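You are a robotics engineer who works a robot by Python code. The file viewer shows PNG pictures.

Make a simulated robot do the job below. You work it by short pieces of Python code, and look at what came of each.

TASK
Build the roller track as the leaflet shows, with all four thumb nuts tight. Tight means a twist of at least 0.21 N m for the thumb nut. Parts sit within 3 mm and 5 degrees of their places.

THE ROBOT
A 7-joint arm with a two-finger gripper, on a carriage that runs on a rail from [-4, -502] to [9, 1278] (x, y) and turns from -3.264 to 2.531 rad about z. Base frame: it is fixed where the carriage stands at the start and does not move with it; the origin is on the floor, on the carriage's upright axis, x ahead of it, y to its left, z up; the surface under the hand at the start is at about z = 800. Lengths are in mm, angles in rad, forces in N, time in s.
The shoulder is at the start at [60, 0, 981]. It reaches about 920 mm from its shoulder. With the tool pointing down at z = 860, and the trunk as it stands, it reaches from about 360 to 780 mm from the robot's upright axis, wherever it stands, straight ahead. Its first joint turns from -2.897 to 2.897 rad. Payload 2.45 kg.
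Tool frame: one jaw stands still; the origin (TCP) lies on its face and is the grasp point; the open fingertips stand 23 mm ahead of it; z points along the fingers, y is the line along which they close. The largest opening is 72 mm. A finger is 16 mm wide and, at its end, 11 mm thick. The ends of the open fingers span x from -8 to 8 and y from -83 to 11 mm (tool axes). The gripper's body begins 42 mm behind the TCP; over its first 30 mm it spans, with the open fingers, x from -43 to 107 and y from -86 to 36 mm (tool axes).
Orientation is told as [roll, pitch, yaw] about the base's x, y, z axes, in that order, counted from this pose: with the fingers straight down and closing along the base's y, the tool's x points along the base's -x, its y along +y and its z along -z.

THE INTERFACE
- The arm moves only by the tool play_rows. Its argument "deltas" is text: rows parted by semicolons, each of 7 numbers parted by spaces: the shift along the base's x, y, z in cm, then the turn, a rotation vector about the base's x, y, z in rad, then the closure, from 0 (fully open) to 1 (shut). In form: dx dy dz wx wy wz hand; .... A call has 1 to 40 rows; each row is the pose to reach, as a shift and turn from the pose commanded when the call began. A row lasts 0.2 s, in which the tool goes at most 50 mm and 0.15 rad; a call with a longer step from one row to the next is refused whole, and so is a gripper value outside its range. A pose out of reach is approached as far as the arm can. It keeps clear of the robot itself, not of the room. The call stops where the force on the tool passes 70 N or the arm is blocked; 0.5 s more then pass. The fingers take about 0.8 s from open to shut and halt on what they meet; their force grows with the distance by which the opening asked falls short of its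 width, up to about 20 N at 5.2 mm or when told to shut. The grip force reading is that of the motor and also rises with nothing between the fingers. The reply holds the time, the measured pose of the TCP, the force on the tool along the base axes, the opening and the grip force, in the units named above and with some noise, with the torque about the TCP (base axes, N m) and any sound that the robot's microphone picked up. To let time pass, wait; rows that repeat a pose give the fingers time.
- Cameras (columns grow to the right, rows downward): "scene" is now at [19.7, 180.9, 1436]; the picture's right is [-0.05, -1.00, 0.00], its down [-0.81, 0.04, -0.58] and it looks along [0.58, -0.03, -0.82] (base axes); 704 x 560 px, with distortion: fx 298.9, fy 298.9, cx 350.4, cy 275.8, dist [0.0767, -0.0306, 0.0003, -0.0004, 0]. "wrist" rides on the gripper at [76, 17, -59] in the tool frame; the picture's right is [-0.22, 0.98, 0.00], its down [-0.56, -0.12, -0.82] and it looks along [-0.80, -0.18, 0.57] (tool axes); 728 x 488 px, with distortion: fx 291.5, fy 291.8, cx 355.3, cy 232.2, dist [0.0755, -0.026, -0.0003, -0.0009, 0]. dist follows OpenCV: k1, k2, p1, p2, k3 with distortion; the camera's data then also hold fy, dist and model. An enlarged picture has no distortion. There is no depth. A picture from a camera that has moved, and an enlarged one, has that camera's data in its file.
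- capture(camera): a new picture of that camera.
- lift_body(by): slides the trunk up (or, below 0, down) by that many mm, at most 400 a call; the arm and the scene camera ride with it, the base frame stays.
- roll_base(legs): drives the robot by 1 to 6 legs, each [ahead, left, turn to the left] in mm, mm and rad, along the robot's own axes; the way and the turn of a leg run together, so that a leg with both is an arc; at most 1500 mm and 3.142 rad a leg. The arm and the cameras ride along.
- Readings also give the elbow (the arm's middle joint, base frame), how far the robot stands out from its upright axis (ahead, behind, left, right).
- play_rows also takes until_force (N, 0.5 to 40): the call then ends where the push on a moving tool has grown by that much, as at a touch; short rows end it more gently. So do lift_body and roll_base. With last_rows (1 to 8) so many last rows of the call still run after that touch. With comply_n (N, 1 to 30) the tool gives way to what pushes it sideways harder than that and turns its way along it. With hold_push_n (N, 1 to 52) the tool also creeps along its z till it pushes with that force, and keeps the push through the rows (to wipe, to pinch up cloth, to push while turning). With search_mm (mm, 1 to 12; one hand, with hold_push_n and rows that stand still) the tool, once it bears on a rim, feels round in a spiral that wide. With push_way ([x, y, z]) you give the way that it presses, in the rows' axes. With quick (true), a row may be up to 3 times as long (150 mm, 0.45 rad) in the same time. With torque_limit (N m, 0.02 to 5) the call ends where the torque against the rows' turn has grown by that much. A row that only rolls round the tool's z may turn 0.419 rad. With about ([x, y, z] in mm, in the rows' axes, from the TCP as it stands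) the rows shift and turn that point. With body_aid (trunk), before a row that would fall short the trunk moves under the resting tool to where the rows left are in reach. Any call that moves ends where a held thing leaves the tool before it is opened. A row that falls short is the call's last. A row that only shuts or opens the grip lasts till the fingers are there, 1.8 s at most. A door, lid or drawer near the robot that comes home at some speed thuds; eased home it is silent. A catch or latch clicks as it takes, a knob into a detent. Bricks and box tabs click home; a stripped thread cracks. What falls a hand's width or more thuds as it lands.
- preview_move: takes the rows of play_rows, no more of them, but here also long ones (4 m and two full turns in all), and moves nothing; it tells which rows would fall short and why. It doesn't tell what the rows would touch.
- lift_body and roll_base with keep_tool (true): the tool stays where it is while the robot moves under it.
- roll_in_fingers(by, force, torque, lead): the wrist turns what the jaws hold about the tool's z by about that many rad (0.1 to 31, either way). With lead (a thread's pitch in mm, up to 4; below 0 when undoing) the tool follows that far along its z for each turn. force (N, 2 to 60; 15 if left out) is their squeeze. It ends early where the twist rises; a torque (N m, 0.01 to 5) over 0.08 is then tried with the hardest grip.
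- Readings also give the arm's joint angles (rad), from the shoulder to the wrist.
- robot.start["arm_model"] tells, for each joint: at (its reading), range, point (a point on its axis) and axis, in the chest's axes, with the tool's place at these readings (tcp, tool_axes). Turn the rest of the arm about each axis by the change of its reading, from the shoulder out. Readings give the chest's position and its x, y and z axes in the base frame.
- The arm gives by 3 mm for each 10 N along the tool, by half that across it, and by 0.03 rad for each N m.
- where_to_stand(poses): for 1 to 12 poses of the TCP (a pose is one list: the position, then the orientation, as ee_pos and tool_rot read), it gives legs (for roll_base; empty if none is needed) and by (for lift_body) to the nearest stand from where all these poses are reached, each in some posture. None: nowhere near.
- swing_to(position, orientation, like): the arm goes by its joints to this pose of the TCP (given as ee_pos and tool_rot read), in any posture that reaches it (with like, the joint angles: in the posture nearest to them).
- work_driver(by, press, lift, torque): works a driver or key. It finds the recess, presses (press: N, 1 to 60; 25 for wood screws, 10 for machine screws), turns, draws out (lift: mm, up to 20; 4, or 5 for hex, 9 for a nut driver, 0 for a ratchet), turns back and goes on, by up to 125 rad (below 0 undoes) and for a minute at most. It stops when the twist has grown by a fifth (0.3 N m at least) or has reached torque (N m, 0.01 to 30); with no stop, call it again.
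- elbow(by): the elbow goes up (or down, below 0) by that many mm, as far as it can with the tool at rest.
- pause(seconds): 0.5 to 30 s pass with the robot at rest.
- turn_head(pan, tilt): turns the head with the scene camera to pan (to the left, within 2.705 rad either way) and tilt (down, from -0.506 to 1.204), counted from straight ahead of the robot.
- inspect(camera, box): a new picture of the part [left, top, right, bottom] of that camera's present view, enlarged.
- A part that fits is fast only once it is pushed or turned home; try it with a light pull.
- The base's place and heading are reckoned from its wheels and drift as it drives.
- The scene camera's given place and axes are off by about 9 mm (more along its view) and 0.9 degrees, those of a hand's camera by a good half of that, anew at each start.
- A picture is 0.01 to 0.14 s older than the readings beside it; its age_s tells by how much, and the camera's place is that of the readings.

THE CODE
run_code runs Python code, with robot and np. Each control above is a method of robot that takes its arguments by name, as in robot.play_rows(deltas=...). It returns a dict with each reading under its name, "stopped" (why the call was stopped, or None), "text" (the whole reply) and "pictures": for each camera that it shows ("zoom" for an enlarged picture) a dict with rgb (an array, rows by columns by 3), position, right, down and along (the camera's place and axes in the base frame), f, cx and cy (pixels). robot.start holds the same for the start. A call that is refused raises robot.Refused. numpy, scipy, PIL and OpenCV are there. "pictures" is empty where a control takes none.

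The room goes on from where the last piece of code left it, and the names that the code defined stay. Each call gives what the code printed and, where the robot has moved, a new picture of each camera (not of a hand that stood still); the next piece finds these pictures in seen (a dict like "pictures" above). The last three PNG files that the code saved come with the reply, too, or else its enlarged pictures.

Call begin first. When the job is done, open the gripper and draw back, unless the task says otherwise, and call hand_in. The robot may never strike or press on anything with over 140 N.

Request:
begin()

```text
The code runs in /workdir/runs/start0.
time_s: 0.0
ee_pos: [435.7, -165.0, 1111.7]
tool_rot: [0.0, -0.001, -0.004]
force: [0.5, 0.4, -0.2]
torque: [-0.01, 0.0, -0.01]
gripper_width: 72.1
grip_force: 0.1
joint angles: [0.586, 0.143, 0.197, 1.806, -0.435, 1.412, -0.78]
elbow: [142.1, -44.7, 1378.5]
trunk travel left (down, up): [-464.0, 126.0]
robot x, y, heading: [1.4, 1.2, 0.001]
stands out: [501.0, 228.0, 1489.0, 712.0]
chest position: [-0.4, -0.1, 980.6]
chest axes: [[1.0, 0.0, 0.0], [0.0, 1.0, 0.0], [0.0, 0.0, 1.0]]
head pan, tilt: [-0.047, 0.955]
at 0 s; pictures: scene, wrist
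```

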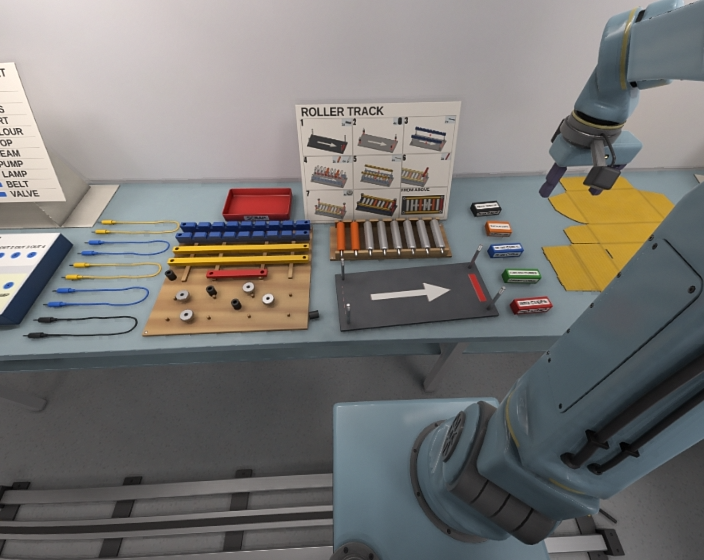

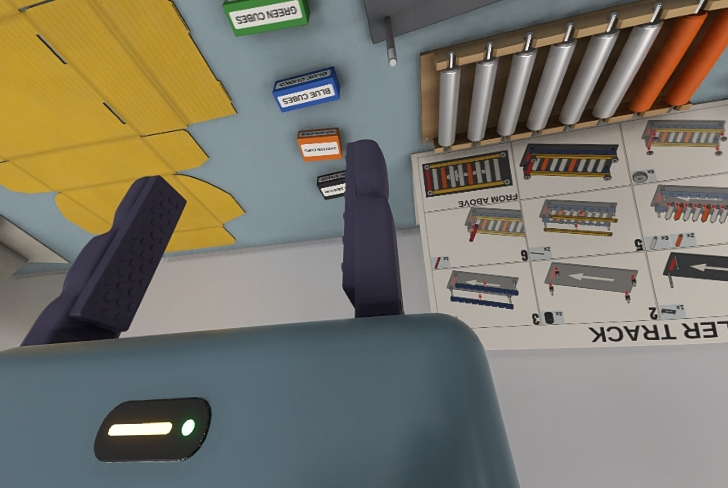

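```python
print(robot.start.keys())
print(robot.start['arm_model'])
r=robot.inspect(camera='scene',box=[290,95,470,230])
print(r['text']); print({k:(v if k!='rgb' else v.shape) for k,v in r['pictures']['zoom'].items()})
r=robot.inspect(camera='scene',box=[135,180,335,345])
r=robot.inspect(camera='scene',box=[320,200,520,345])
```

```text
dict_keys(['stopped', 'text', 'time_s', 'ee_pos', 'tool_rot', 'force', 'torque', 'gripper_width', 'grip_force', 'joint angles', 'elbow', 'trunk travel left (down, up)', 'robot x, y, heading', 'stands out', 'chest position', 'chest axes', 'head pan, tilt', 'pictures', 'arm_model'])
{'at': [0.58713, 0.14347, 0.19792, 1.80642, -0.43389, 1.41127, -0.77999], 'range': [[-2.86234, 2.86234], [-1.46608, 2.05949], [-2.56563, 2.56563], [0.03491, 2.56563], [-2.86234, 2.86234], [-2.86234, 2.86234], [-3.00197, 3.00197]], 'point': [[60.0, 0.0, -168.4], [60.0, 0.0, 0.0], [74.5, -9.6, 120.5], [143.4, -46.5, 396.3], [245.6, -88.5, 393.8], [436.0, -164.6, 312.9], [436.1, -164.7, 242.9]], 'axis': [[0.0, 0.0, -1.0], [0.554, 0.8325, 0.0], [0.119, -0.0792, 0.9897], [0.3812, 0.9241, 0.0281], [0.8637, -0.3451, -0.3673], [0.6114, 0.6133, -0.5001], [0.0017, -0.0015, -1.0]], 'slides': [False, False, False, False, False, False, False], 'tcp': [436.3, -164.9, 131.3], 'tool_axes': [[-1.0, 0.0027, -0.0017], [0.0027, 1.0, -0.0015], [0.0017, -0.0015, -1.0]]}
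3.95 times; it has an f, cx and cy of its own
{'position': array([  19.7,  180.9, 1436. ]), 'right': array([-0.047 , -0.9989,  0.    ]), 'down': array([-0.8148,  0.0383, -0.5785]), 'along': array([ 0.5778, -0.0272, -0.8157]), 'f': 1179.9, 'cx': 237.3, 'cy': 719.7, 'age_s': 0.028, 'rgb': (563, 704, 3)}
at 0 s; pictures: 002_zoom.png, 003_zoom.png, 004_zoom.png
```

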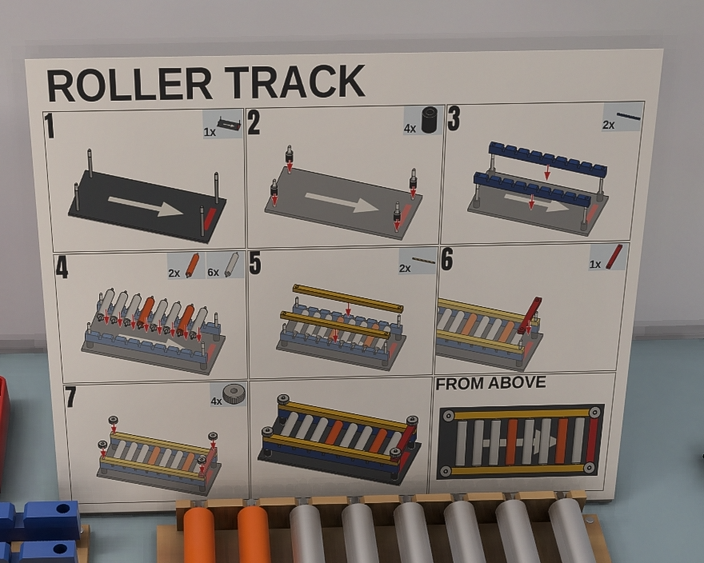

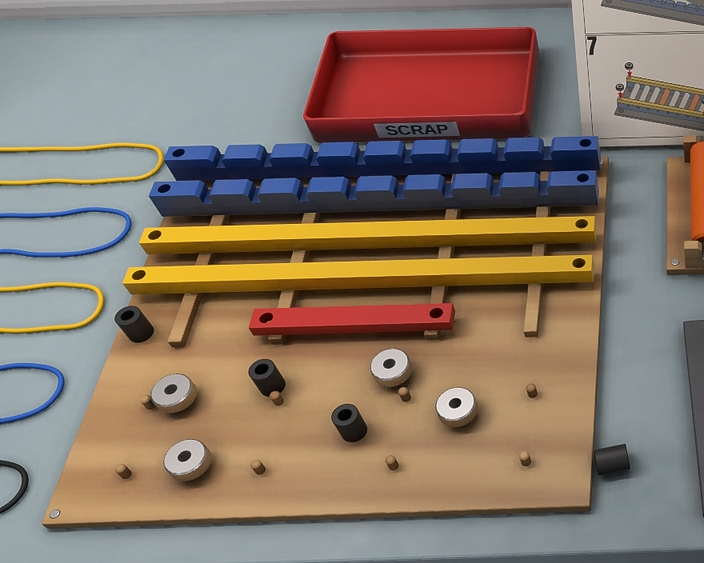

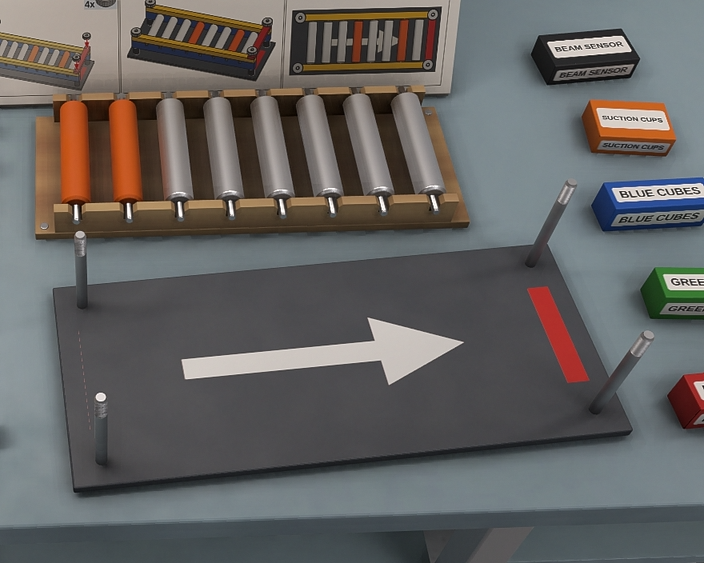

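```python
r=robot.inspect(camera='scene',box=[298,112,408,200])
r=robot.inspect(camera='scene',box=[350,112,460,200])
r=robot.inspect(camera='scene',box=[345,150,455,225])
```

```text
at 0 s; pictures: 005_zoom.png, 006_zoom.png, 007_zoom.png
```

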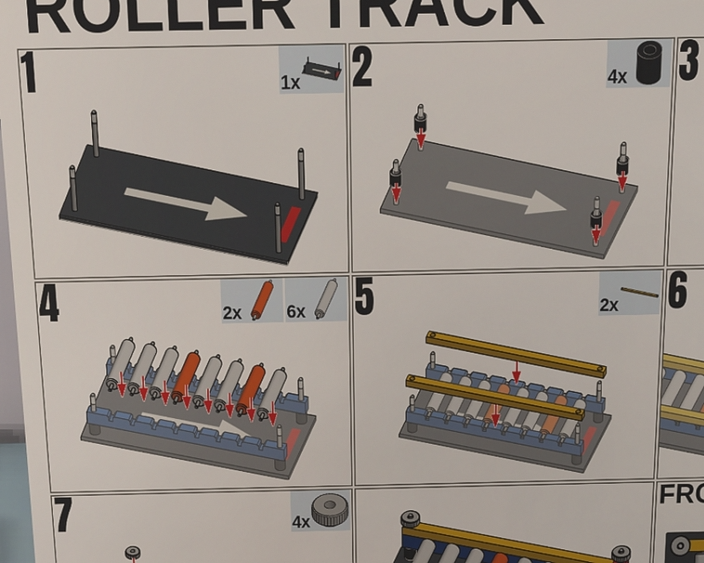

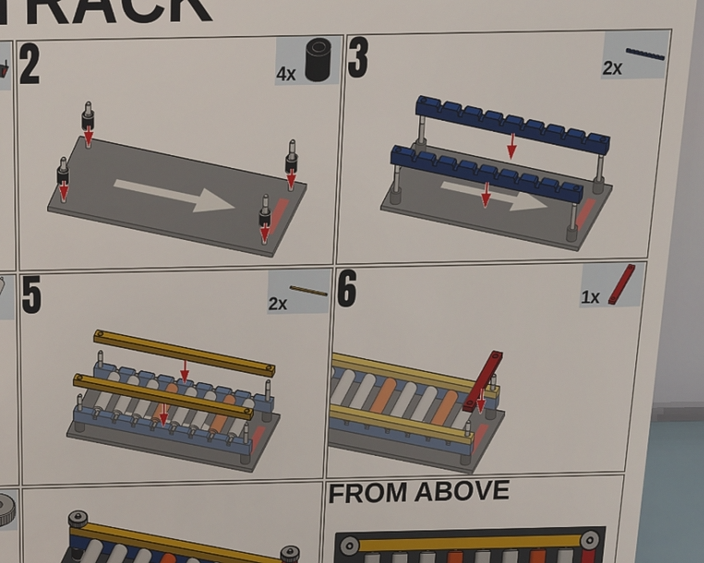

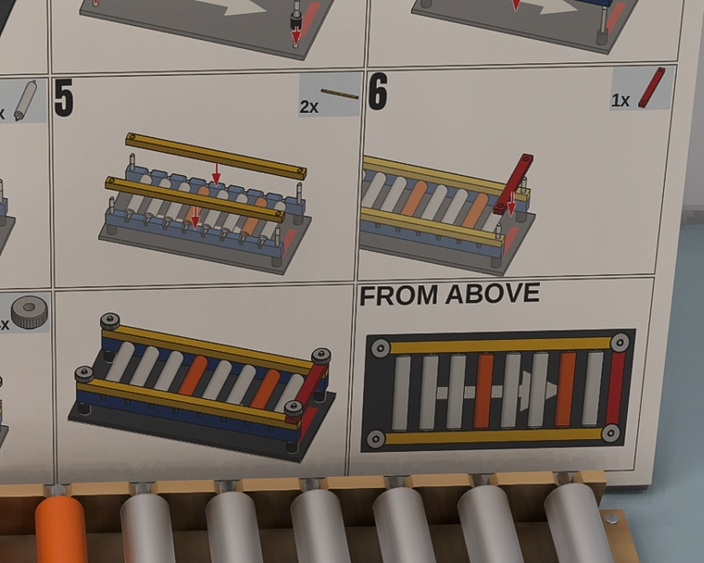

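```python
import cv2, numpy as np
from PIL import Image
from scipy.spatial.transform import Rotation as Rot
np.set_printoptions(precision=2,suppress=True,linewidth=150)
sp=robot.start['pictures']
for k in sp: print(k,{a:(b if a!='rgb' else b.shape) for a,b in sp[k].items()})
def ray(p,u,v):
    if 'dist' in p and p['dist'] is not None:
        K=np.array([[p['f'],0,p['cx']],[0,p.get('fy',p['f']),p['cy']],[0,0,1.]])
        x,y=cv2.undistortPointsIter(np.array([[[u,v]]],float),K,np.array(p['dist'],float),None,None,(3,50,1e-9))[0,0]
    else:
        x=(u-p['cx'])/p['f']; y=(v-p['cy'])/p['f']
    d=x*np.array(p['right'])+y*np.array(p['down'])+np.array(p['along'])
    return np.array(p['position'],float),d/np.linalg.norm(d)
def onz(p,u,v,z):
    o,d=ray(p,u,v); return o+d*(z-o[2])/d[2]
def proj(p,X):
    X=np.atleast_2d(np.array(X,float))-np.array(p['position'])
    c=np.stack([X@p['right'],X@p['down'],X@p['along']],1)
    if 'dist' in p and p['dist'] is not None:
        K=np.array([[p['f'],0,p['cx']],[0,p.get('fy',p['f']),p['cy']],[0,0,1.]])
        return cv2.projectPoints(c,np.zeros(3),np.zeros(3),K,np.array(p['dist'],float))[0][:,0]
    return np.stack([c[:,0]/c[:,2]*p['f']+p['cx'],c[:,1]/c[:,2]*p['f']+p['cy']],1)
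def tri(rays):
    A=np.zeros((3,3));b=np.zeros(3)
    for o,d in rays:
        M=np.eye(3)-np.outer(d,d);A+=M;b+=M@o
    X=np.linalg.solve(A,b)
    return X,[float(np.linalg.norm(np.cross(X-o,d))) for o,d in rays]
zA=robot.inspect(camera='scene',box=[135,180,335,345])['pictures']['zoom']
zB=robot.inspect(camera='scene',box=[320,200,520,345])['pictures']['zoom']
for n,uv,z in [('stud FL',(82,306),806),('stud NL',(101,463),806),('stud FR',(532,265),806),('stud NR',(595,412),806),('plate c',(53,290),806),('plate c',(74,489),806),('plate c',(632,431),806),('plate c',(548,244),806),('roll1',(75,150),830),('roll8',(418,145),830)]:
    print(n,onz(zB,*uv,z))
for n,uv,z in [('blue1',(178,153),835),('blue1',(584,143),835),('blue2',(164,189),835),('blue2',(582,178),835),('y1',(154,235),828),('y1',(581,224),828),('y2',(138,274),828),('y2',(579,263),828),('red',(266,317),828),('red',(437,313),828),('sp',(129,317),828),('sp',(262,369),828),('sp',(345,415),828),('splying',(613,460),808),('nut',(171,389),818),('nut',(185,459),818),('nut',(389,364),818),('nut',(455,403),818)]:
    print(n,onz(zA,*uv,z))
```

```text
scene {'position': array([  19.7,  180.9, 1436. ]), 'right': array([-0.05, -1.  ,  0.  ]), 'down': array([-0.81,  0.04, -0.58]), 'along': array([ 0.58, -0.03, -0.82]), 'f': 298.9, 'cx': 350.4, 'cy': 275.8, 'fy': 298.9, 'dist': array([ 0.08, -0.03,  0.  , -0.  ,  0.  ]), 'model': 'radial', 'age_s': 0.028, 'rgb': (560, 704, 3)}
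wrist {'position': array([ 361.1, -146.1, 1172.6]), 'right': array([ 0.22,  0.98, -0.  ]), 'down': array([ 0.56, -0.13,  0.82]), 'along': array([ 0.8 , -0.18, -0.57]), 'f': 291.5, 'cx': 355.3, 'cy': 232.2, 'fy': 291.8, 'dist': array([ 0.08, -0.03, -0.  , -0.  ,  0.  ]), 'model': 'radial', 'age_s': 0.049, 'rgb': (488, 728, 3)}
stud FL [455.64 179.51 806.  ]
stud NL [331.28 171.23 806.  ]
stud FR [ 476.73 -152.35  806.  ]
stud NR [ 353.31 -160.6   806.  ]
plate c [470.69 200.01 806.  ]
plate c [313.8  189.24 806.  ]
plate c [ 338.07 -180.62  806.  ]
plate c [ 495.51 -169.68  806.  ]
roll1 [584.71 180.19 830.  ]
roll8 [577.51 -83.79 830.  ]
blue1 [640.2  608.21 835.  ]
blue1 [636.12 277.77 835.  ]
blue2 [600.38 608.65 835.  ]
blue2 [596.76 277.83 835.  ]
y1 [558.51 608.05 828.  ]
y1 [554.24 277.76 828.  ]
y2 [520.05 609.28 828.  ]
y2 [515.09 277.68 828.  ]
red [475.07 504.18 828.  ]
red [472.83 379.72 828.  ]
sp [479.77 604.24 828.  ]
sp [429.4  497.11 828.  ]
sp [388.8  432.09 828.  ]
splying [356.24 250.26 808.  ]
nut [422.11 562.94 818.  ]
nut [365.25 538.36 818.  ]
nut [436.18 411.96 818.  ]
nut [401.05 360.86 818.  ]
at 0 s; pictures: 008_zoom.png, 009_zoom.png
```

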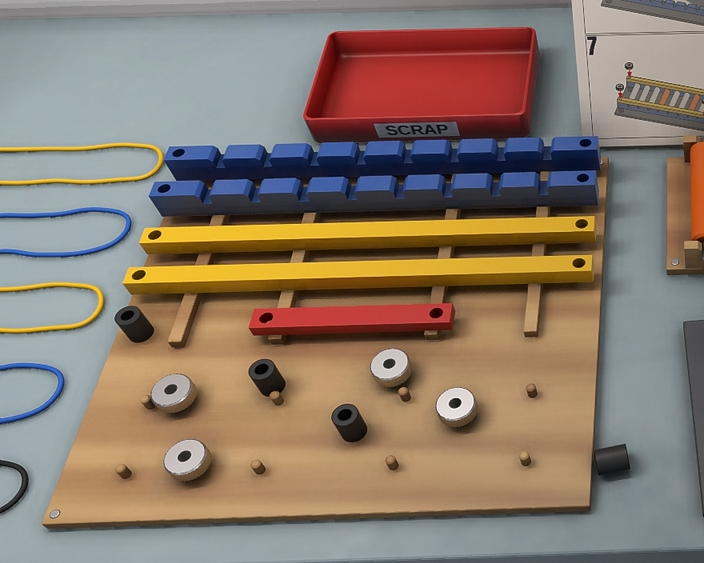

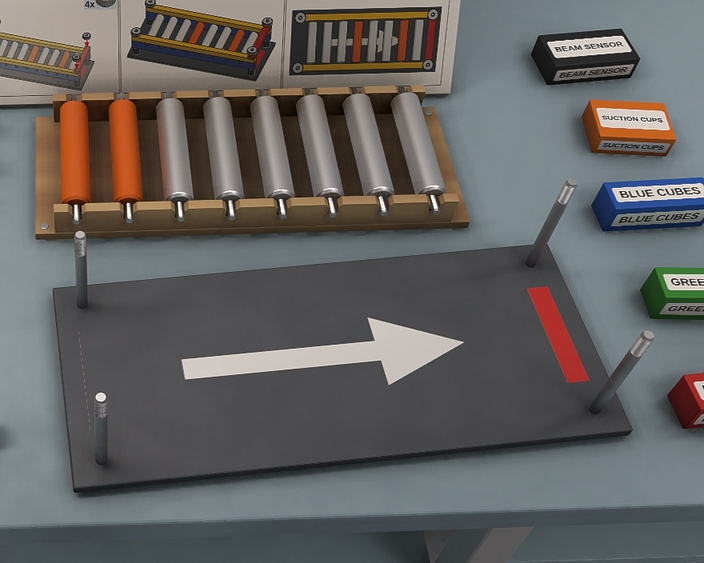

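```python
R0=np.diag([-1.,1,-1])
def Rof(rpy): return Rot.from_euler('xyz',rpy).as_matrix()@R0
def rpyof(R): return Rot.from_matrix(R@R0.T).as_euler('xyz')
S={'r':robot.start}
def upd(r):
    if 'ee_pos' in r: S['r']=r
    return r
def pos(): return np.array(S['r']['ee_pos'],float)
def rot(): return Rof(S['r']['tool_rot'])
def fmt(rows): return '; '.join(' '.join('%.5f'%v for v in row) for row in rows)
def prev(P,rpy):
    dp=np.array(P)-pos(); w=Rot.from_matrix(Rof(rpy)@rot().T).as_rotvec()
    return robot.preview_move(deltas=fmt([[*(dp/10),*w,0]]))
r=robot.capture(camera='wrist'); print(r.keys()); print(r['text'])
for P,rpy in [([331,171,840],[0,0,0]),([353,-160,840],[0,0,0]),([638,443,840],[0,0,1.57]),([638,443,880],[0,0,-1.57]),([480,604,840],[0,0,0.8]),([331,171,950],[0,0,0])]:
    print(P,rpy,prev(P,rpy)['text'])
poses=[[331,171,840,0,0,0],[353,-160,840,0,0,0],[638,443,840,0,0,1.57],[638,443,930,0,0,1.57],[480,604,840,0,0,0.8],[480,604,930,0,0,0.8],[331,171,950,0,0,0],[356,250,830,0,0,1.57]]
print(robot.where_to_stand(poses=poses))
```

```text
dict_keys(['stopped', 'text', 'taken', 'pictures'])
taken
[331, 171, 840] [0, 0, 0] every row is in reach
[353, -160, 840] [0, 0, 0] every row is in reach
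[638, 443, 840] [0, 0, 1.57] every row is in reach
[638, 443, 880] [0, 0, -1.57] every row is in reach
[480, 604, 840] [0, 0, 0.8] would fall short: row 1 (row 1: the arm is stretched; short by 5.0 mm and 0.0 rad; no clear posture reaches the last pose from here; it does with the tool turned by [0.524, 0.0, 0.0] rad about the base axes; with body_aid the robot looks for a place from which the rows are in reach)
[331, 171, 950] [0, 0, 0] every row is in reach
{'stopped': None, 'text': 'legs: [[2.1, 293.1, 0.0]]\nby: 0.0', 'legs': [[2.1, 293.1, 0.0]], 'by': 0.0, 'pictures': {}}
at 0 s; pictures: scene, wrist
```

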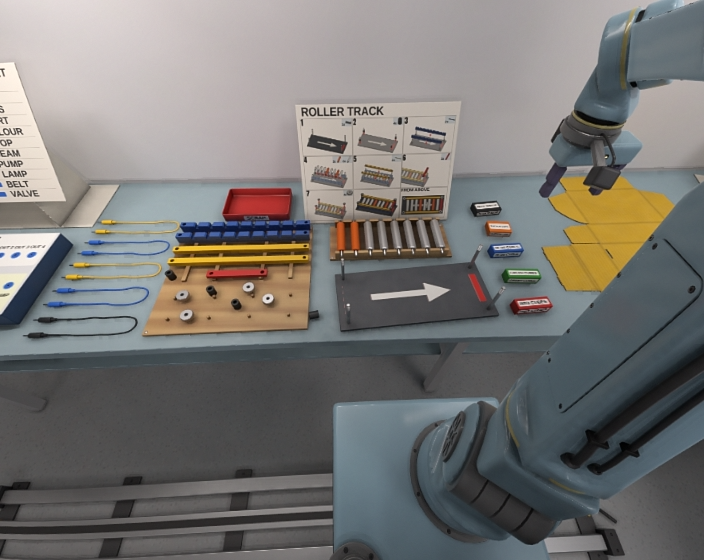

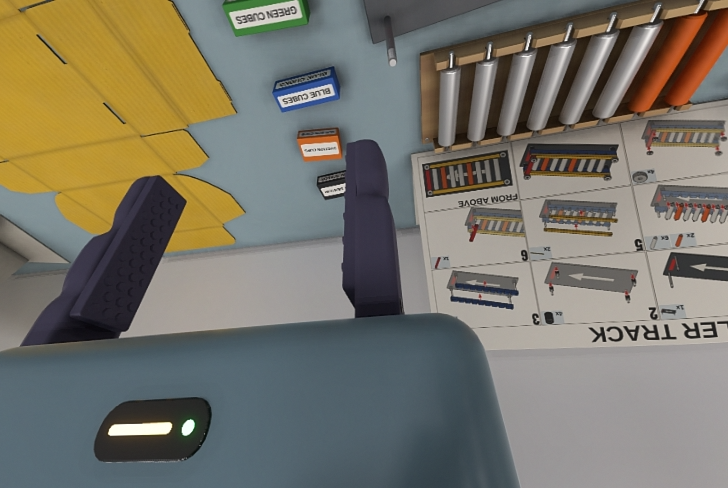

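```python
am=robot.start['arm_model']
qa=np.array(am['at']); qr=np.array(am['range']); pt=np.array(am['point']); ax=np.array(am['axis']); ax/=np.linalg.norm(ax,axis=1)[:,None]
Ta=np.array(am['tool_axes']).T
def fk(q,allp=False):
    R=np.eye(3);t=np.zeros(3);P=[];A=[]
    for i in range(7):
        P.append(R@pt[i]+t);A.append(R@ax[i])
        Ri=Rot.from_rotvec(ax[i]*(q[i]-qa[i])).as_matrix()
        t=R@(pt[i]-Ri@pt[i])+t; R=R@Ri
    p=R@np.array(am['tcp'])+t
    if allp: return p,R@Ta,np.array(P),np.array(A)
    return p,R@Ta
def ik(P,R,chest,q0,it=200):
    q=np.array(q0,float);P=np.array(P)-chest
    for k in range(it):
        p,Rr,Ps,As=fk(q,True)
        e=np.r_[(P-p)/300,Rot.from_matrix(R@Rr.T).as_rotvec()]
        if np.linalg.norm(e)<1e-4: break
        J=np.vstack([np.cross(As,p-Ps).T/300,As.T])
        dq=J.T@np.linalg.solve(J@J.T+1e-3*np.eye(6),e)
        q=np.clip(q+dq*min(1,0.3/np.abs(dq).max()),qr[:,0],qr[:,1])
    return q,np.linalg.norm(e)
for by in [0,80,150,220,293]:
    print('base',by)
    for P,yaw in [([331,171,840],0),([331,171,920],0),([353,-160,840],0),([638,443,860],1.57),([638,443,930],1.57),([480,604,840],.8),([480,604,930],.8),([356,250,830],1.57),([340,0,850],1.57)]:
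        q,e=ik(P,Rof([0,0,yaw]),np.array([0,by,980.6]),qa)
        print('  ',P,yaw,q,round(e,4))
```

```text
base 0
   [331, 171, 840] 0 [-0.35  0.46  0.25  2.47 -0.53  0.29  0.95] 0.0
   [331, 171, 920] 0 [-0.06  0.27  0.57  2.41 -0.45  0.61  0.72] 0.0
   [353, -160, 840] 0 [ 0.57  0.47  0.09  2.43 -0.23  0.29 -0.41] 0.0
   [638, 443, 860] 1.57 [-0.57  1.33  0.48  0.4  -1.01  1.75 -1.36] 0.0001
   [638, 443, 930] 1.57 [-0.64  1.35  0.39  0.11 -1.08  2.08 -1.59] 0.0238
   [480, 604, 840] 0.8 [-0.92  1.42  0.43  0.22 -1.    1.83 -0.36] 0.0081
   [480, 604, 930] 0.8 [-0.97  1.38  0.37  0.03 -1.08  2.11 -0.55] 0.0565
   [356, 250, 830] 1.57 [-0.35  0.6   0.43  2.26 -0.76  0.47 -0.37] 0.0
   [340, 0, 850] 1.57 [ 0.2   0.39  0.23  2.57 -0.51  0.23 -1.16] 0.0419
base 80
   [331, 171, 840] 0 [-0.19  0.42  0.16  2.57 -0.45  0.19  0.68] 0.0165
   [331, 171, 920] 0 [ 0.13  0.19  0.5   2.51 -0.34  0.55  0.4 ] 0.0
   [353, -160, 840] 0 [ 0.75  0.52  0.07  2.28 -0.21  0.4  -0.68] 0.0
   [638, 443, 860] 1.57 [-0.35  1.11  0.53  0.95 -0.91  1.41 -1.16] 0.0
   [638, 443, 930] 1.57 [-0.36  1.04  0.55  0.87 -0.96  1.58 -1.25] 0.0
   [480, 604, 840] 0.8 [-0.68  1.1   0.5   1.04 -0.87  1.31 -0.01] 0.0
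   [480, 604, 930] 0.8 [-0.67  1.01  0.57  0.96 -0.94  1.53 -0.11] 0.0
   [356, 250, 830] 1.57 [-0.24  0.53  0.34  2.41 -0.71  0.33 -0.51] 0.0
   [340, 0, 850] 1.57 [ 0.46  0.4   0.21  2.55 -0.45  0.25 -1.52] 0.0
base 150
   [331, 171, 840] 0 [ 0.02  0.4   0.11  2.57 -0.38  0.15  0.38] 0.1005
   [331, 171, 920] 0 [ 0.29  0.16  0.4   2.55 -0.27  0.53  0.09] 0.0
   [353, -160, 840] 0 [ 0.86  0.58  0.06  2.12 -0.2   0.51 -0.87] 0.0
   [638, 443, 860] 1.57 [-0.21  1.02  0.53  1.18 -0.86  1.26 -1.15] 0.0
   [638, 443, 930] 1.57 [-0.21  0.94  0.56  1.12 -0.89  1.43 -1.23] 0.0
   [480, 604, 840] 0.8 [-0.55  0.97  0.5   1.35 -0.81  1.11  0.06] 0.0
   [480, 604, 930] 0.8 [-0.52  0.87  0.59  1.29 -0.86  1.33 -0.03] 0.0
   [356, 250, 830] 1.57 [-0.11  0.49  0.25  2.5  -0.66  0.24 -0.71] 0.0001
   [340, 0, 850] 1.57 [ 0.67  0.43  0.21  2.47 -0.41  0.31 -1.81] 0.0
base 220
   [331, 171, 840] 0 [ 0.25  0.41  0.09  2.57 -0.3   0.16  0.04] 0.0792
   [331, 171, 920] 0 [ 0.44  0.16  0.28  2.54 -0.23  0.53 -0.21] 0.0
   [353, -160, 840] 0 [ 0.94  0.66  0.04  1.94 -0.21  0.64 -1.04] 0.0
   [638, 443, 860] 1.57 [-0.09  0.94  0.52  1.34 -0.82  1.16 -1.18] 0.0
   [638, 443, 930] 1.57 [-0.08  0.86  0.55  1.28 -0.83  1.33 -1.27] 0.0
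   [480, 604, 840] 0.8 [-0.44  0.87  0.48  1.58 -0.76  0.96  0.07] 0.0
   [480, 604, 930] 0.8 [-0.38  0.75  0.59  1.52 -0.79  1.18 -0.03] 0.0001
   [356, 250, 830] 1.57 [ 0.06  0.47  0.19  2.54 -0.59  0.19 -0.97] 0.0
   [340, 0, 850] 1.57 [ 0.85  0.47  0.23  2.35 -0.41  0.4  -2.03] 0.0001
base 293
   [331, 171, 840] 0 [ 0.49  0.43  0.08  2.54 -0.24  0.21 -0.28] 0.0
   [331, 171, 920] 0 [ 0.58  0.19  0.18  2.47 -0.22  0.55 -0.48] 0.0
   [353, -160, 840] 0 [ 1.01  0.76  0.03  1.71 -0.23  0.79 -1.18] 0.0
   [638, 443, 860] 1.57 [ 0.03  0.89  0.5   1.45 -0.78  1.08 -1.26] 0.0
   [638, 443, 930] 1.57 [ 0.05  0.8   0.54  1.39 -0.78  1.25 -1.35] 0.0
   [480, 604, 840] 0.8 [-0.33  0.78  0.45  1.77 -0.71  0.82  0.04] 0.0
   [480, 604, 930] 0.8 [-0.25  0.65  0.58  1.72 -0.72  1.06 -0.08] 0.0
   [356, 250, 830] 1.57 [ 0.28  0.47  0.16  2.54 -0.52  0.19 -1.28] 0.0
   [340, 0, 850] 1.57 [ 1.    0.54  0.24  2.19 -0.42  0.51 -2.22] 0.0
at 0 s; pictures: none, as the robot has not moved
```

```python
r=upd(robot.roll_base(legs=[[0,100,0]])); print(r['text'])
r=upd(robot.lift_body(by=-80)); print(r['text'])
for P,rpy in [([331,171,830],[0,0,0]),([353,-160,830],[0,0,0]),([638,443,840],[0,0,1.57]),([638,443,930],[0,0,1.57]),([480,604,830],[0,0,0.8]),([480,604,930],[0,0,0.8]),([331,171,950],[0,0,0]),([342,5,850],[0,0,1.57]),([342,5,850],[0,0,-1.57])]:
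    print(P,rpy,prev(P,rpy)['text'])
```

```text
time_s: 1.3
ee_pos: [436.6, -65.4, 1112.1]
tool_rot: [0.0, -0.001, -0.004]
force: [-1.0, 0.6, 0.1]
torque: [0.04, 0.02, -0.02]
gripper_width: 72.1
grip_force: 0.0
joint angles: [0.586, 0.143, 0.197, 1.806, -0.435, 1.41, -0.78]
elbow: [145.4, 54.2, 1378.5]
trunk travel left (down, up): [-464.0, 126.0]
robot x, y, heading: [0.0, 102.6, -0.0]
stands out: [501.0, 228.0, 1390.0, 812.0]
chest position: [0.8, 99.5, 980.9]
chest axes: [[1.0, -0.0014, 0.0], [0.0014, 1.0, -0.0001], [0.0, 0.0001, 1.0]]
head pan, tilt: [-0.047, 0.955]
time_s: 2.8
ee_pos: [436.5, -65.4, 1033.4]
tool_rot: [0.0, -0.001, -0.004]
force: [0.0, -0.3, -1.4]
torque: [0.02, -0.01, -0.01]
gripper_width: 72.1
grip_force: 0.2
joint angles: [0.59, 0.143, 0.201, 1.806, -0.435, 1.412, -0.78]
elbow: [143.9, 54.1, 1299.0]
trunk travel left (down, up): [-384.0, 206.0]
robot x, y, heading: [0.1, 103.0, -0.0]
stands out: [500.0, 228.0, 1389.0, 812.0]
chest position: [0.7, 100.2, 899.8]
chest axes: [[1.0, -0.0014, 0.0], [0.0014, 1.0, 0.0], [0.0, 0.0, 1.0]]
head pan, tilt: [-0.047, 0.955]
[331, 171, 830] [0, 0, 0] every row is in reach
[353, -160, 830] [0, 0, 0] every row is in reach
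[638, 443, 840] [0, 0, 1.57] every row is in reach
[638, 443, 930] [0, 0, 1.57] every row is in reach
[480, 604, 830] [0, 0, 0.8] every row is in reach
[480, 604, 930] [0, 0, 0.8] every row is in reach
[331, 171, 950] [0, 0, 0] every row is in reach
[342, 5, 850] [0, 0, 1.57] every row is in reach
[342, 5, 850] [0, 0, -1.57] every row is in reach
at 3 s; pictures: scene, wrist
```

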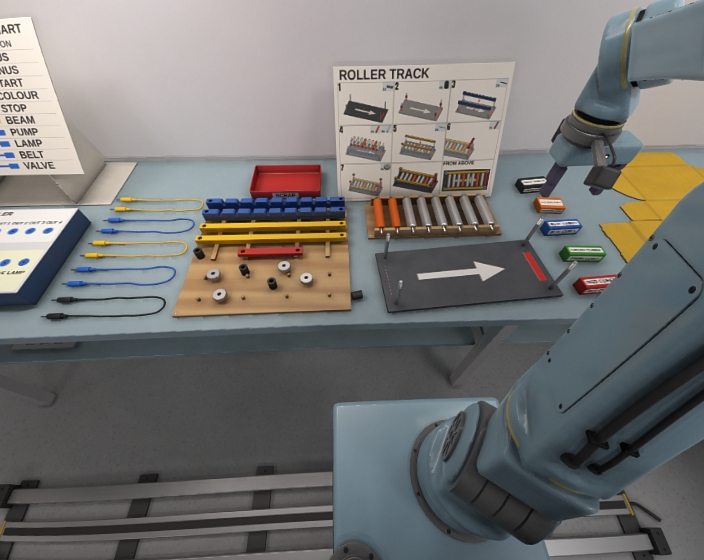

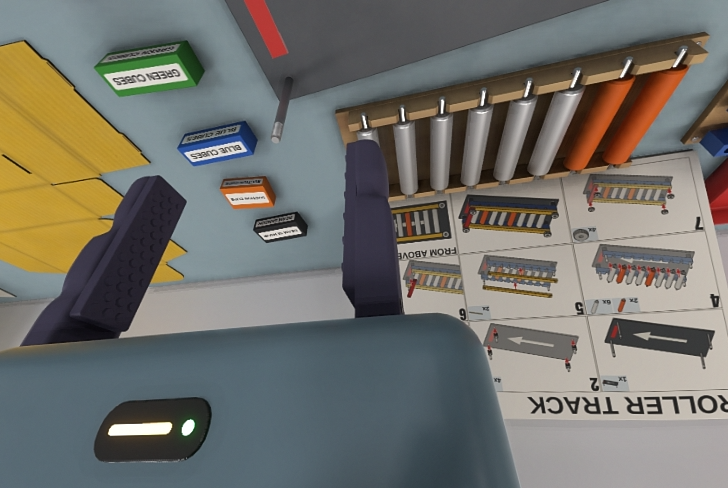

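```python
S['g']=0.0
def play(rows,**kw):
    r=upd(robot.play_rows(deltas=fmt(rows),**kw))
    if r['stopped']: print('STOPPED:',r['stopped'])
    return r
def mkrows(dp,w,g,step=30,astep=0.12,hold=1,ease=True):
    dp=np.array(dp,float);w=np.array(w,float)
    n=int(max(1,np.ceil(np.linalg.norm(dp)/step),np.ceil(np.linalg.norm(w)/astep)))
    fr=list((np.arange(n)+1)/n)
    if ease and n>=3: fr=[0.4/n]+fr[:-1]+[1-0.35/n,1.0]
    fr+= [1.0]*hold
    return [[*(dp*f/10),*(w*f),g] for f in fr]
def err(P,R): return np.array(P,float)-pos(),Rot.from_matrix(R@rot().T).as_rotvec()
def goto(P,rpy=None,g=None,step=30,astep=0.12,fix=0,tol=0.3,**kw):
    if g is not None: S['g']=g
    R=rot() if rpy is None else (Rof(rpy) if np.ndim(rpy)==1 else rpy)
    dp,w=err(P,R)
    rows=mkrows(dp,w,S['g'],step,astep)
    assert len(rows)<=40,len(rows)
    r=play(rows,**kw)
    for i in range(fix):
        if r['stopped']: break
        dp,w=err(P,R)
        if np.linalg.norm(dp)<tol and np.linalg.norm(w)<0.0025: break
        r=play(mkrows(dp,w,S['g'],hold=1))
    return r
def rel(dp,w=(0,0,0),g=None,step=30,hold=1,**kw):
    if g is not None: S['g']=g
    return play(mkrows(dp,w,S['g'],step,hold=hold),**kw)
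def st(r=None):
    r=r or S['r']
    print('t',r['time_s'],'pos',r['ee_pos'],'rot',r['tool_rot'],'F',r['force'],'T',r['torque'],'w',r['gripper_width'],r['grip_force'],'q',r['joint angles'])
    for l in r['text'].split('\n'):
        if l.split(':')[0] not in ('time_s','ee_pos','tool_rot','force','torque','gripper_width','grip_force','joint angles','elbow','trunk travel left (down, up)','robot x, y, heading','stands out','chest position','chest axes','head pan, tilt'): print('   >',l)
def save(name,rgb): Image.fromarray(np.ascontiguousarray(rgb)).save(name)
r=goto([400,0,980],[0,0,0]); st(); print(r['pictures'].keys())
for i in range(5):
    r=upd(robot.pause(seconds=0.5)); st()
    p=robot.capture(camera='wrist')['pictures']['wrist']; print(p['position'].tolist(),p['along'].tolist(),p['right'].tolist())
```

```text
t 4.6 pos [401.9, 0.1, 978.9] rot [0.0, -0.001, -0.004] F [-0.1, -0.3, 0.2] T [-0.01, -0.01, -0.01] w 72.1 0.0 q [0.517, 0.058, 0.243, 2.089, -0.337, 1.166, -0.579]
   > joints allow a turn about the tool's z of: [3.491, -2.443]
dict_keys([])
t 5.1 pos [401.9, 0.0, 979.0] rot [0.0, -0.001, -0.004] F [-0.6, 0.2, 0.6] T [-0.02, 0.01, 0.02] w 72.1 0.1 q [0.517, 0.058, 0.243, 2.089, -0.337, 1.166, -0.579]
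   > mean force: [-0.34, 0.05, 0.1]
[325.5, 18.8, 1037.7] [0.8, -0.1824, -0.5716] [0.2216, 0.9752, -0.0011]
t 5.6 pos [401.9, 0.0, 979.0] rot [0.0, -0.001, -0.004] F [0.5, -0.5, -0.4] T [0.01, -0.03, 0.03] w 72.1 0.0 q [0.517, 0.058, 0.243, 2.089, -0.337, 1.166, -0.579]
   > mean force: [0.03, 0.44, -0.23]
[325.5, 18.8, 1037.7] [0.8, -0.1824, -0.5717] [0.2217, 0.9751, -0.0011]
t 6.1 pos [401.9, 0.0, 979.0] rot [0.0, -0.001, -0.004] F [-0.2, -0.4, -0.7] T [0.03, -0.02, -0.01] w 72.1 0.0 q [0.517, 0.058, 0.243, 2.089, -0.337, 1.166, -0.579]
   > mean force: [0.1, 0.02, 0.17]
[325.5, 18.8, 1037.7] [0.8, -0.1824, -0.5716] [0.2217, 0.9751, -0.001]
t 6.7 pos [401.9, 0.0, 979.0] rot [0.0, -0.001, -0.004] F [-0.3, 0.1, -0.4] T [-0.04, -0.01, -0.02] w 72.1 0.0 q [0.517, 0.058, 0.243, 2.089, -0.337, 1.166, -0.579]
   > mean force: [-0.34, -0.22, -0.14]
[325.5, 18.8, 1037.7] [0.8, -0.1825, -0.5716] [0.2217, 0.9751, -0.001]
t 7.2 pos [401.9, 0.0, 979.0] rot [0.0, -0.001, -0.004] F [-0.5, 0.0, -0.1] T [0.01, 0.0, -0.01] w 72.1 0.1 q [0.517, 0.058, 0.243, 2.089, -0.337, 1.166, -0.579]
   > mean force: [-0.01, 0.17, -0.05]
[325.5, 18.8, 1037.6] [0.8, -0.1825, -0.5716] [0.2217, 0.9751, -0.0011]
at 7 s; pictures: scene, wrist
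```

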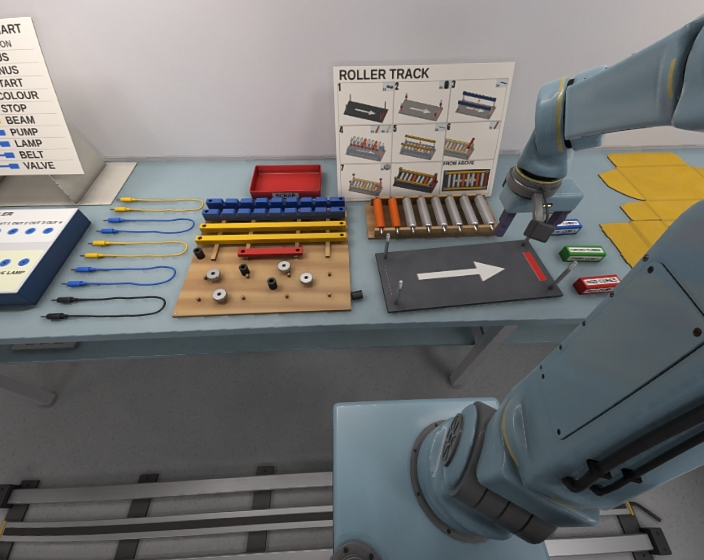

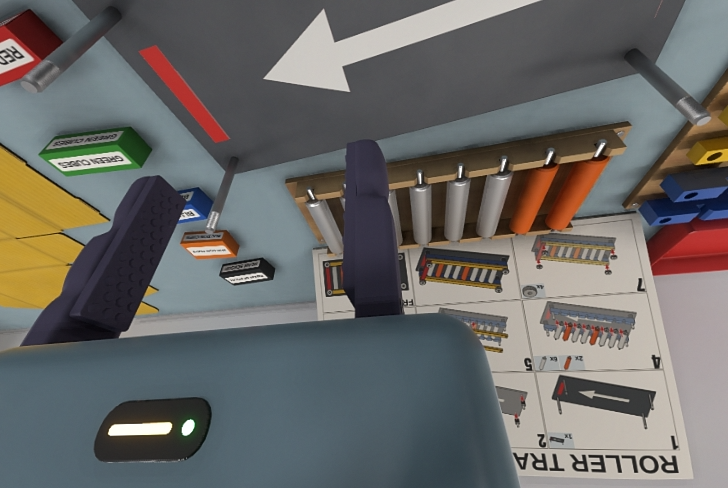

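```python
def cap(cam='wrist'):
    p=robot.capture(camera=cam)['pictures'][cam]; p['tcp']=pos(); p['rpy']=np.array(S['r']['tool_rot']); p['q']=np.array(S['r']['joint angles']); return p
def settle(t=0.5): return upd(robot.pause(seconds=t))
V=[]
for P,rpy in [([365,0,960],[0,0,0]),([375,-50,950],[0,0,0.7]),([405,-90,945],[0,0,1.5]),([450,-50,960],[0,0,2.1]),([405,-40,960],[-0.35,0,1.3]),([425,-10,950],[0,0.35,0]),([380,-20,960],[0.3,0.1,0]),([380,30,960],[-0.3,0.1,0]),([380,60,950],[0,0,-0.7]),([405,90,945],[0,0,-1.57]),([460,60,960],[0,0,-2.3]),([405,30,960],[0,0.35,-1.57])]:
    r=goto(P,rpy); settle(); st(); V.append(cap())
def mosaic(ims,nc=3,sc=0.66):
    ims=[cv2.resize(i,None,fx=sc,fy=sc,interpolation=cv2.INTER_AREA) for i in ims]
    h=max(i.shape[0] for i in ims);w=max(i.shape[1] for i in ims)
    M=np.zeros((h*((len(ims)+nc-1)//nc),w*nc,3),np.uint8)
    for k,i in enumerate(ims): M[k//nc*h:k//nc*h+i.shape[0],k%nc*w:k%nc*w+i.shape[1]]=i
    return M
save('m.png',mosaic([v['rgb'] for v in V]))
```

```text
t 8.5 pos [363.1, 0.2, 960.4] rot [-0.002, -0.003, 0.005] F [-0.5, 0.0, 0.5] T [-0.02, -0.04, -0.03] w 72.1 0.1 q [0.538, -0.002, 0.22, 2.224, -0.29, 1.075, -0.613]
   > mean force: [0.13, 0.02, 0.05]
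t 11.0 pos [375.2, -50.9, 948.5] rot [0.0, 0.003, 0.7] F [-0.3, 0.3, 0.0] T [-0.01, 0.01, 0.0] w 72.1 0.0 q [0.606, 0.084, 0.173, 2.159, -0.305, 1.054, -1.403]
   > mean force: [-0.21, 0.1, 0.38]
t 13.9 pos [405.9, -89.3, 947.1] rot [0.003, 0.004, 1.496] F [0.1, -0.6, 0.2] T [0.01, 0.03, -0.01] w 72.1 0.1 q [0.689, 0.188, 0.218, 2.033, -0.349, 1.084, -2.231]
   > mean force: [-0.11, -0.17, 0.04]
t 16.5 pos [448.8, -49.8, 960.6] rot [-0.002, -0.003, 2.104] F [0.1, -0.1, -0.1] T [0.01, 0.01, -0.02] w 72.1 0.1 q [0.658, 0.229, 0.342, 1.937, -0.405, 1.162, -2.698]
   > mean force: [0.01, 0.1, 0.01]
t 19.5 pos [404.4, -39.7, 957.6] rot [-0.351, -0.003, 1.299] F [0.4, -0.5, -0.5] T [0.03, -0.03, -0.01] w 72.1 0.1 q [0.672, -0.005, 0.262, 2.271, -0.058, 0.618, -1.948]
   > mean force: [-0.18, -0.13, -0.14]
t 23.3 pos [425.5, -10.7, 951.9] rot [-0.002, 0.348, 0.001] F [0.2, 0.3, 0.0] T [0.01, 0.01, 0.01] w 72.1 0.0 q [0.475, 0.304, 0.276, 1.894, -0.611, 1.552, -0.588]
   > mean force: [0.7, 0.16, -0.14]
t 25.5 pos [380.6, -18.6, 960.1] rot [0.299, 0.106, -0.001] F [-0.5, 0.3, -0.1] T [0.01, 0.01, 0.01] w 72.1 0.0 q [0.702, 0.154, 0.257, 2.07, -0.18, 1.363, -0.918]
   > mean force: [0.14, -0.5, 0.36]
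t 27.9 pos [380.9, 30.8, 958.2] rot [-0.298, 0.099, 0.002] F [0.1, 0.9, 0.1] T [0.01, -0.01, -0.02] w 72.1 0.0 q [0.407, 0.058, 0.372, 2.192, -0.709, 1.192, -0.157]
   > mean force: [-0.01, -0.33, 0.09]
t 30.6 pos [379.5, 57.5, 951.8] rot [-0.004, 0.003, -0.698] F [-0.4, -0.5, 1.6] T [0.02, -0.02, 0.02] w 72.1 0.1 q [0.44, 0.021, 0.314, 2.231, -0.29, 1.047, 0.295]
   > mean force: [0.09, 0.28, -0.09]
t 33.7 pos [404.7, 90.5, 944.1] rot [0.004, -0.003, -1.567] F [0.3, 0.4, 0.2] T [0.02, -0.01, 0.01] w 72.1 0.1 q [0.326, 0.079, 0.318, 2.187, -0.309, 1.023, 1.307]
   > mean force: [-0.47, 0.1, 0.32]
t 36.4 pos [461.9, 60.1, 960.1] rot [0.001, 0.001, -2.304] F [-0.2, 0.9, 0.4] T [-0.02, 0.0, -0.03] w 72.1 0.1 q [0.276, 0.19, 0.206, 1.986, -0.358, 1.136, 1.948]
   > mean force: [-0.03, -0.14, 0.09]
t 39.2 pos [403.6, 32.0, 960.4] rot [0.004, 0.352, -1.569] F [-0.3, 0.7, 0.4] T [-0.02, -0.02, -0.01] w 72.1 0.1 q [0.578, 0.124, 0.229, 2.11, 0.005, 1.244, 0.681]
   > mean force: [-0.5, -0.13, 0.03]
at 39 s; pictures: scene, wrist, m.png
```

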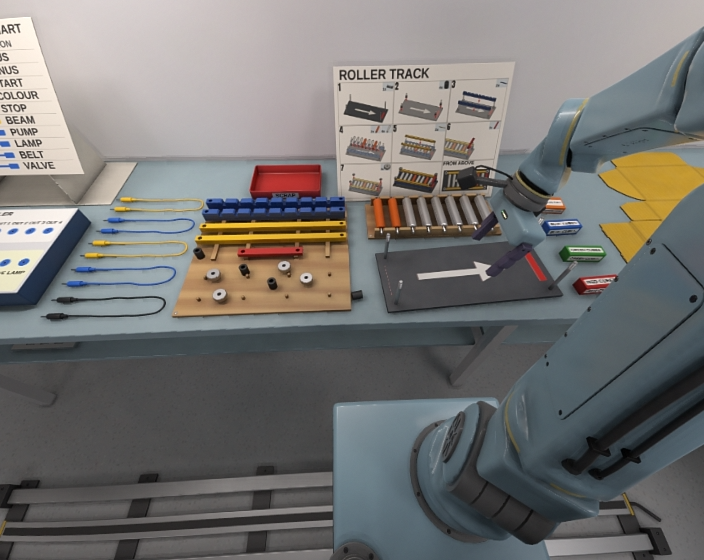

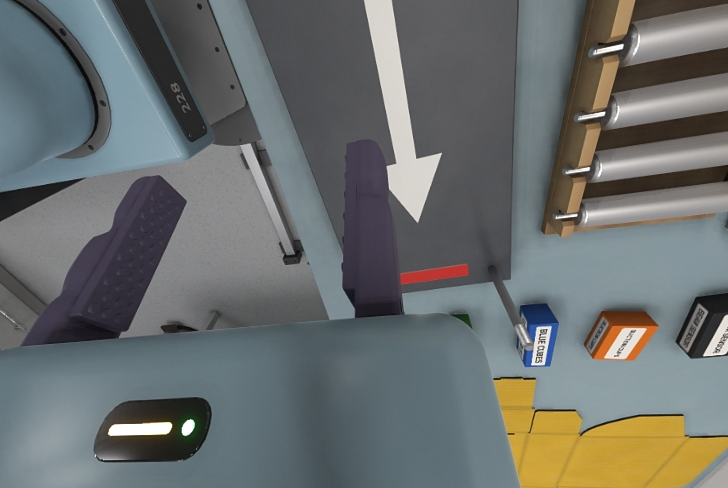

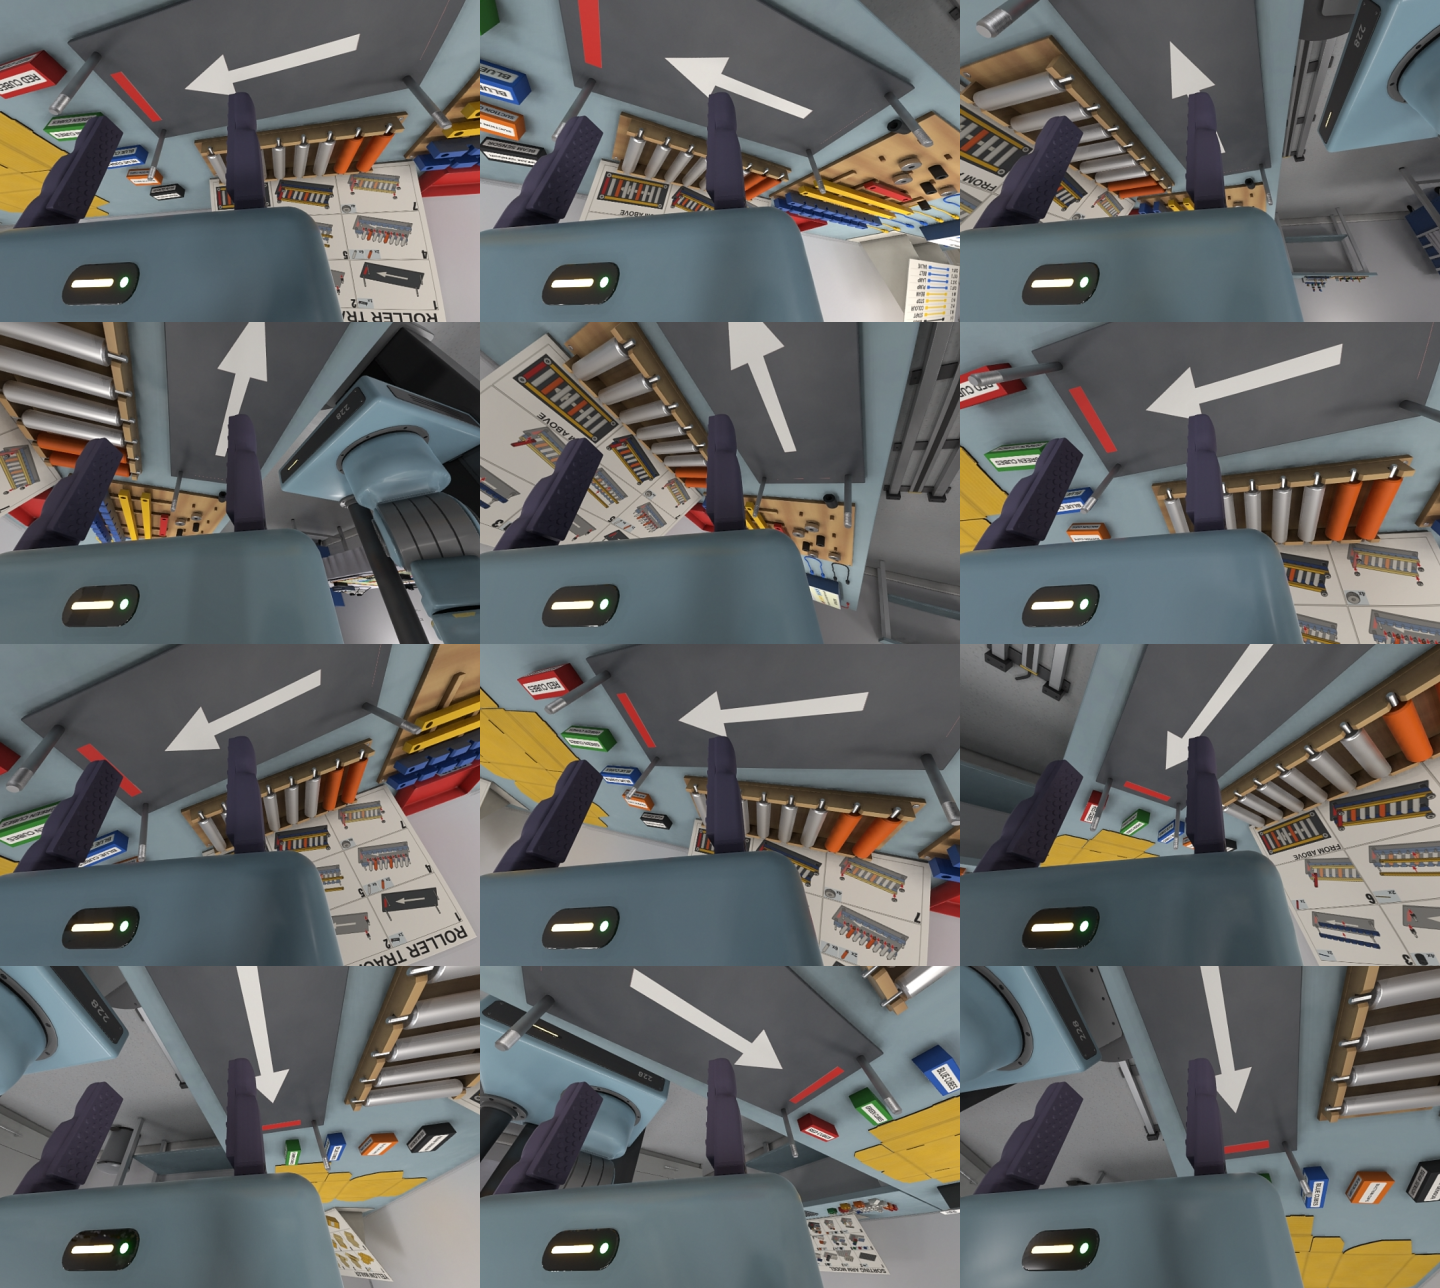

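```python
from scipy.optimize import least_squares
from scipy import ndimage as ndi
def camR(p): 
    R=np.stack([p['right'],p['down'],p['along']],1); u,s,vt=np.linalg.svd(R); return u@vt
def norm_pts(p,uv):
    uv=np.asarray(uv,float).reshape(-1,2)
    if 'dist' in p:
        K=np.array([[p['f'],0,p['cx']],[0,p.get('fy',p['f']),p['cy']],[0,0,1.]])
        return cv2.undistortPointsIter(uv[:,None],K,np.array(p['dist'],float),None,None,(3,50,1e-9))[:,0]
    return (uv-[p['cx'],p['cy']])/p['f']
def corr(p,x):
    q=dict(p);R=camR(p);q['position']=np.array(p['position'])+R@x[:3];R=R@Rot.from_rotvec(x[3:6]).as_matrix()
    q['right'],q['down'],q['along']=R.T;return q
def backz(p,xy,z):
    d=np.c_[xy,np.ones(len(xy))]@camR(p).T;o=np.array(p['position']);t=(z-o[2])/d[:,2];return o+d*t[:,None],t
fmask=np.zeros((488,728),np.uint8)
cv2.fillPoly(fmask,[np.array([[338,135],[385,132],[395,190],[408,310],[470,312],[500,360],[530,488],[0,488],[0,340],[15,338],[75,245],[135,172],[165,170],[194,198],[135,330],[350,312],[336,280]])],1)
def edges(p,seed,kind):
    im=p['rgb'].astype(float)
    if kind=='w': val=im.min(2); m=(val>140)&(np.ptp(im,axis=2)<30)
    else: val=im[...,0]-im[...,1]; m=val>70
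    lab,n=ndi.label(m&(fmask==0)); uv=proj(p,seed); out=[]
    ids=set()
    for u,v in uv:
        if 0<=u<728 and 0<=v<488:
            sub=lab[max(0,int(v)-4):int(v)+5,max(0,int(u)-4):int(u)+5]; ids|=set(sub[sub>0].tolist())
    M=np.isin(lab,list(ids)).astype(np.uint8)
    if M.sum()<30: return np.zeros((0,2))
    val=im[...,1] if kind=='w' else im[...,0]
    g=ndi.gaussian_filter(val,1.0);gy,gx=np.gradient(g)
    cs,_=cv2.findContours(M,cv2.RETR_EXTERNAL,cv2.CHAIN_APPROX_NONE)
    fm=cv2.dilate(fmask,np.ones((7,7)))
    for c in cs:
        for u,v in c[:,0]:
            if u<5 or v<5 or u>722 or fm[v,u]: continue
            n=np.array([gx[v,u],gy[v,u]]);n/=np.linalg.norm(n)+1e-9
            s=np.arange(-3,3.01,0.25);pr=ndi.map_coordinates(val,[v+s*n[1],u+s*n[0]],order=1)
            lo,hi=pr[:2].mean(),pr[-2:].mean()
            if hi-lo<40: continue
            mid=(lo+hi)/2;k=np.argmax(pr>mid)
            if k==0: continue
            t=s[k-1]+0.25*(mid-pr[k-1])/(pr[k]-pr[k-1]);out.append([u+t*n[0],v+t*n[1]])
    return np.array(out).reshape(-1,2)
arrow0=np.array([onz(zB,*uv,806)[:2] for uv in [(181,360),(374,341),(368,318),(464,342),(389,385),(381,361),(185,379)]])
red0=np.array([onz(zB,*uv,806)[:2] for uv in [(528,288),(548,287),(589,381),(568,383)]])
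sw=np.c_[np.linspace(arrow0[[0,6]].mean(0),arrow0[3],12),np.full(12,806)]
sr=np.c_[np.linspace(red0[[0,1]].mean(0),red0[[2,3]].mean(0),6),np.full(6,806)]
E=[];ims=[]
for p in V:
    ew=edges(p,np.r_[sw,sw+[8,0,0],sw-[8,0,0]],'w');er=edges(p,np.r_[sr,sr+[0,8,0],sr-[0,8,0]],'r');E.append((norm_pts(p,ew) if len(ew) else ew,norm_pts(p,er) if len(er) else er))
    im=p['rgb'].copy()
    for u,v in np.r_[ew,er]: im[int(round(v)),int(round(u))]=(0,255,0)
    cv2.polylines(im,[proj(p,np.c_[arrow0,np.full(7,806)]).astype(np.int32)],True,(255,0,255))
    ims.append(im[:330]);print(len(ew),len(er))
save('m.png',mosaic(ims))
```

```text
549 169
430 210
169 0
301 0
452 0
628 219
541 93
598 180
350 141
378 104
530 161
428 126
at 39 s; pictures: m.png
```

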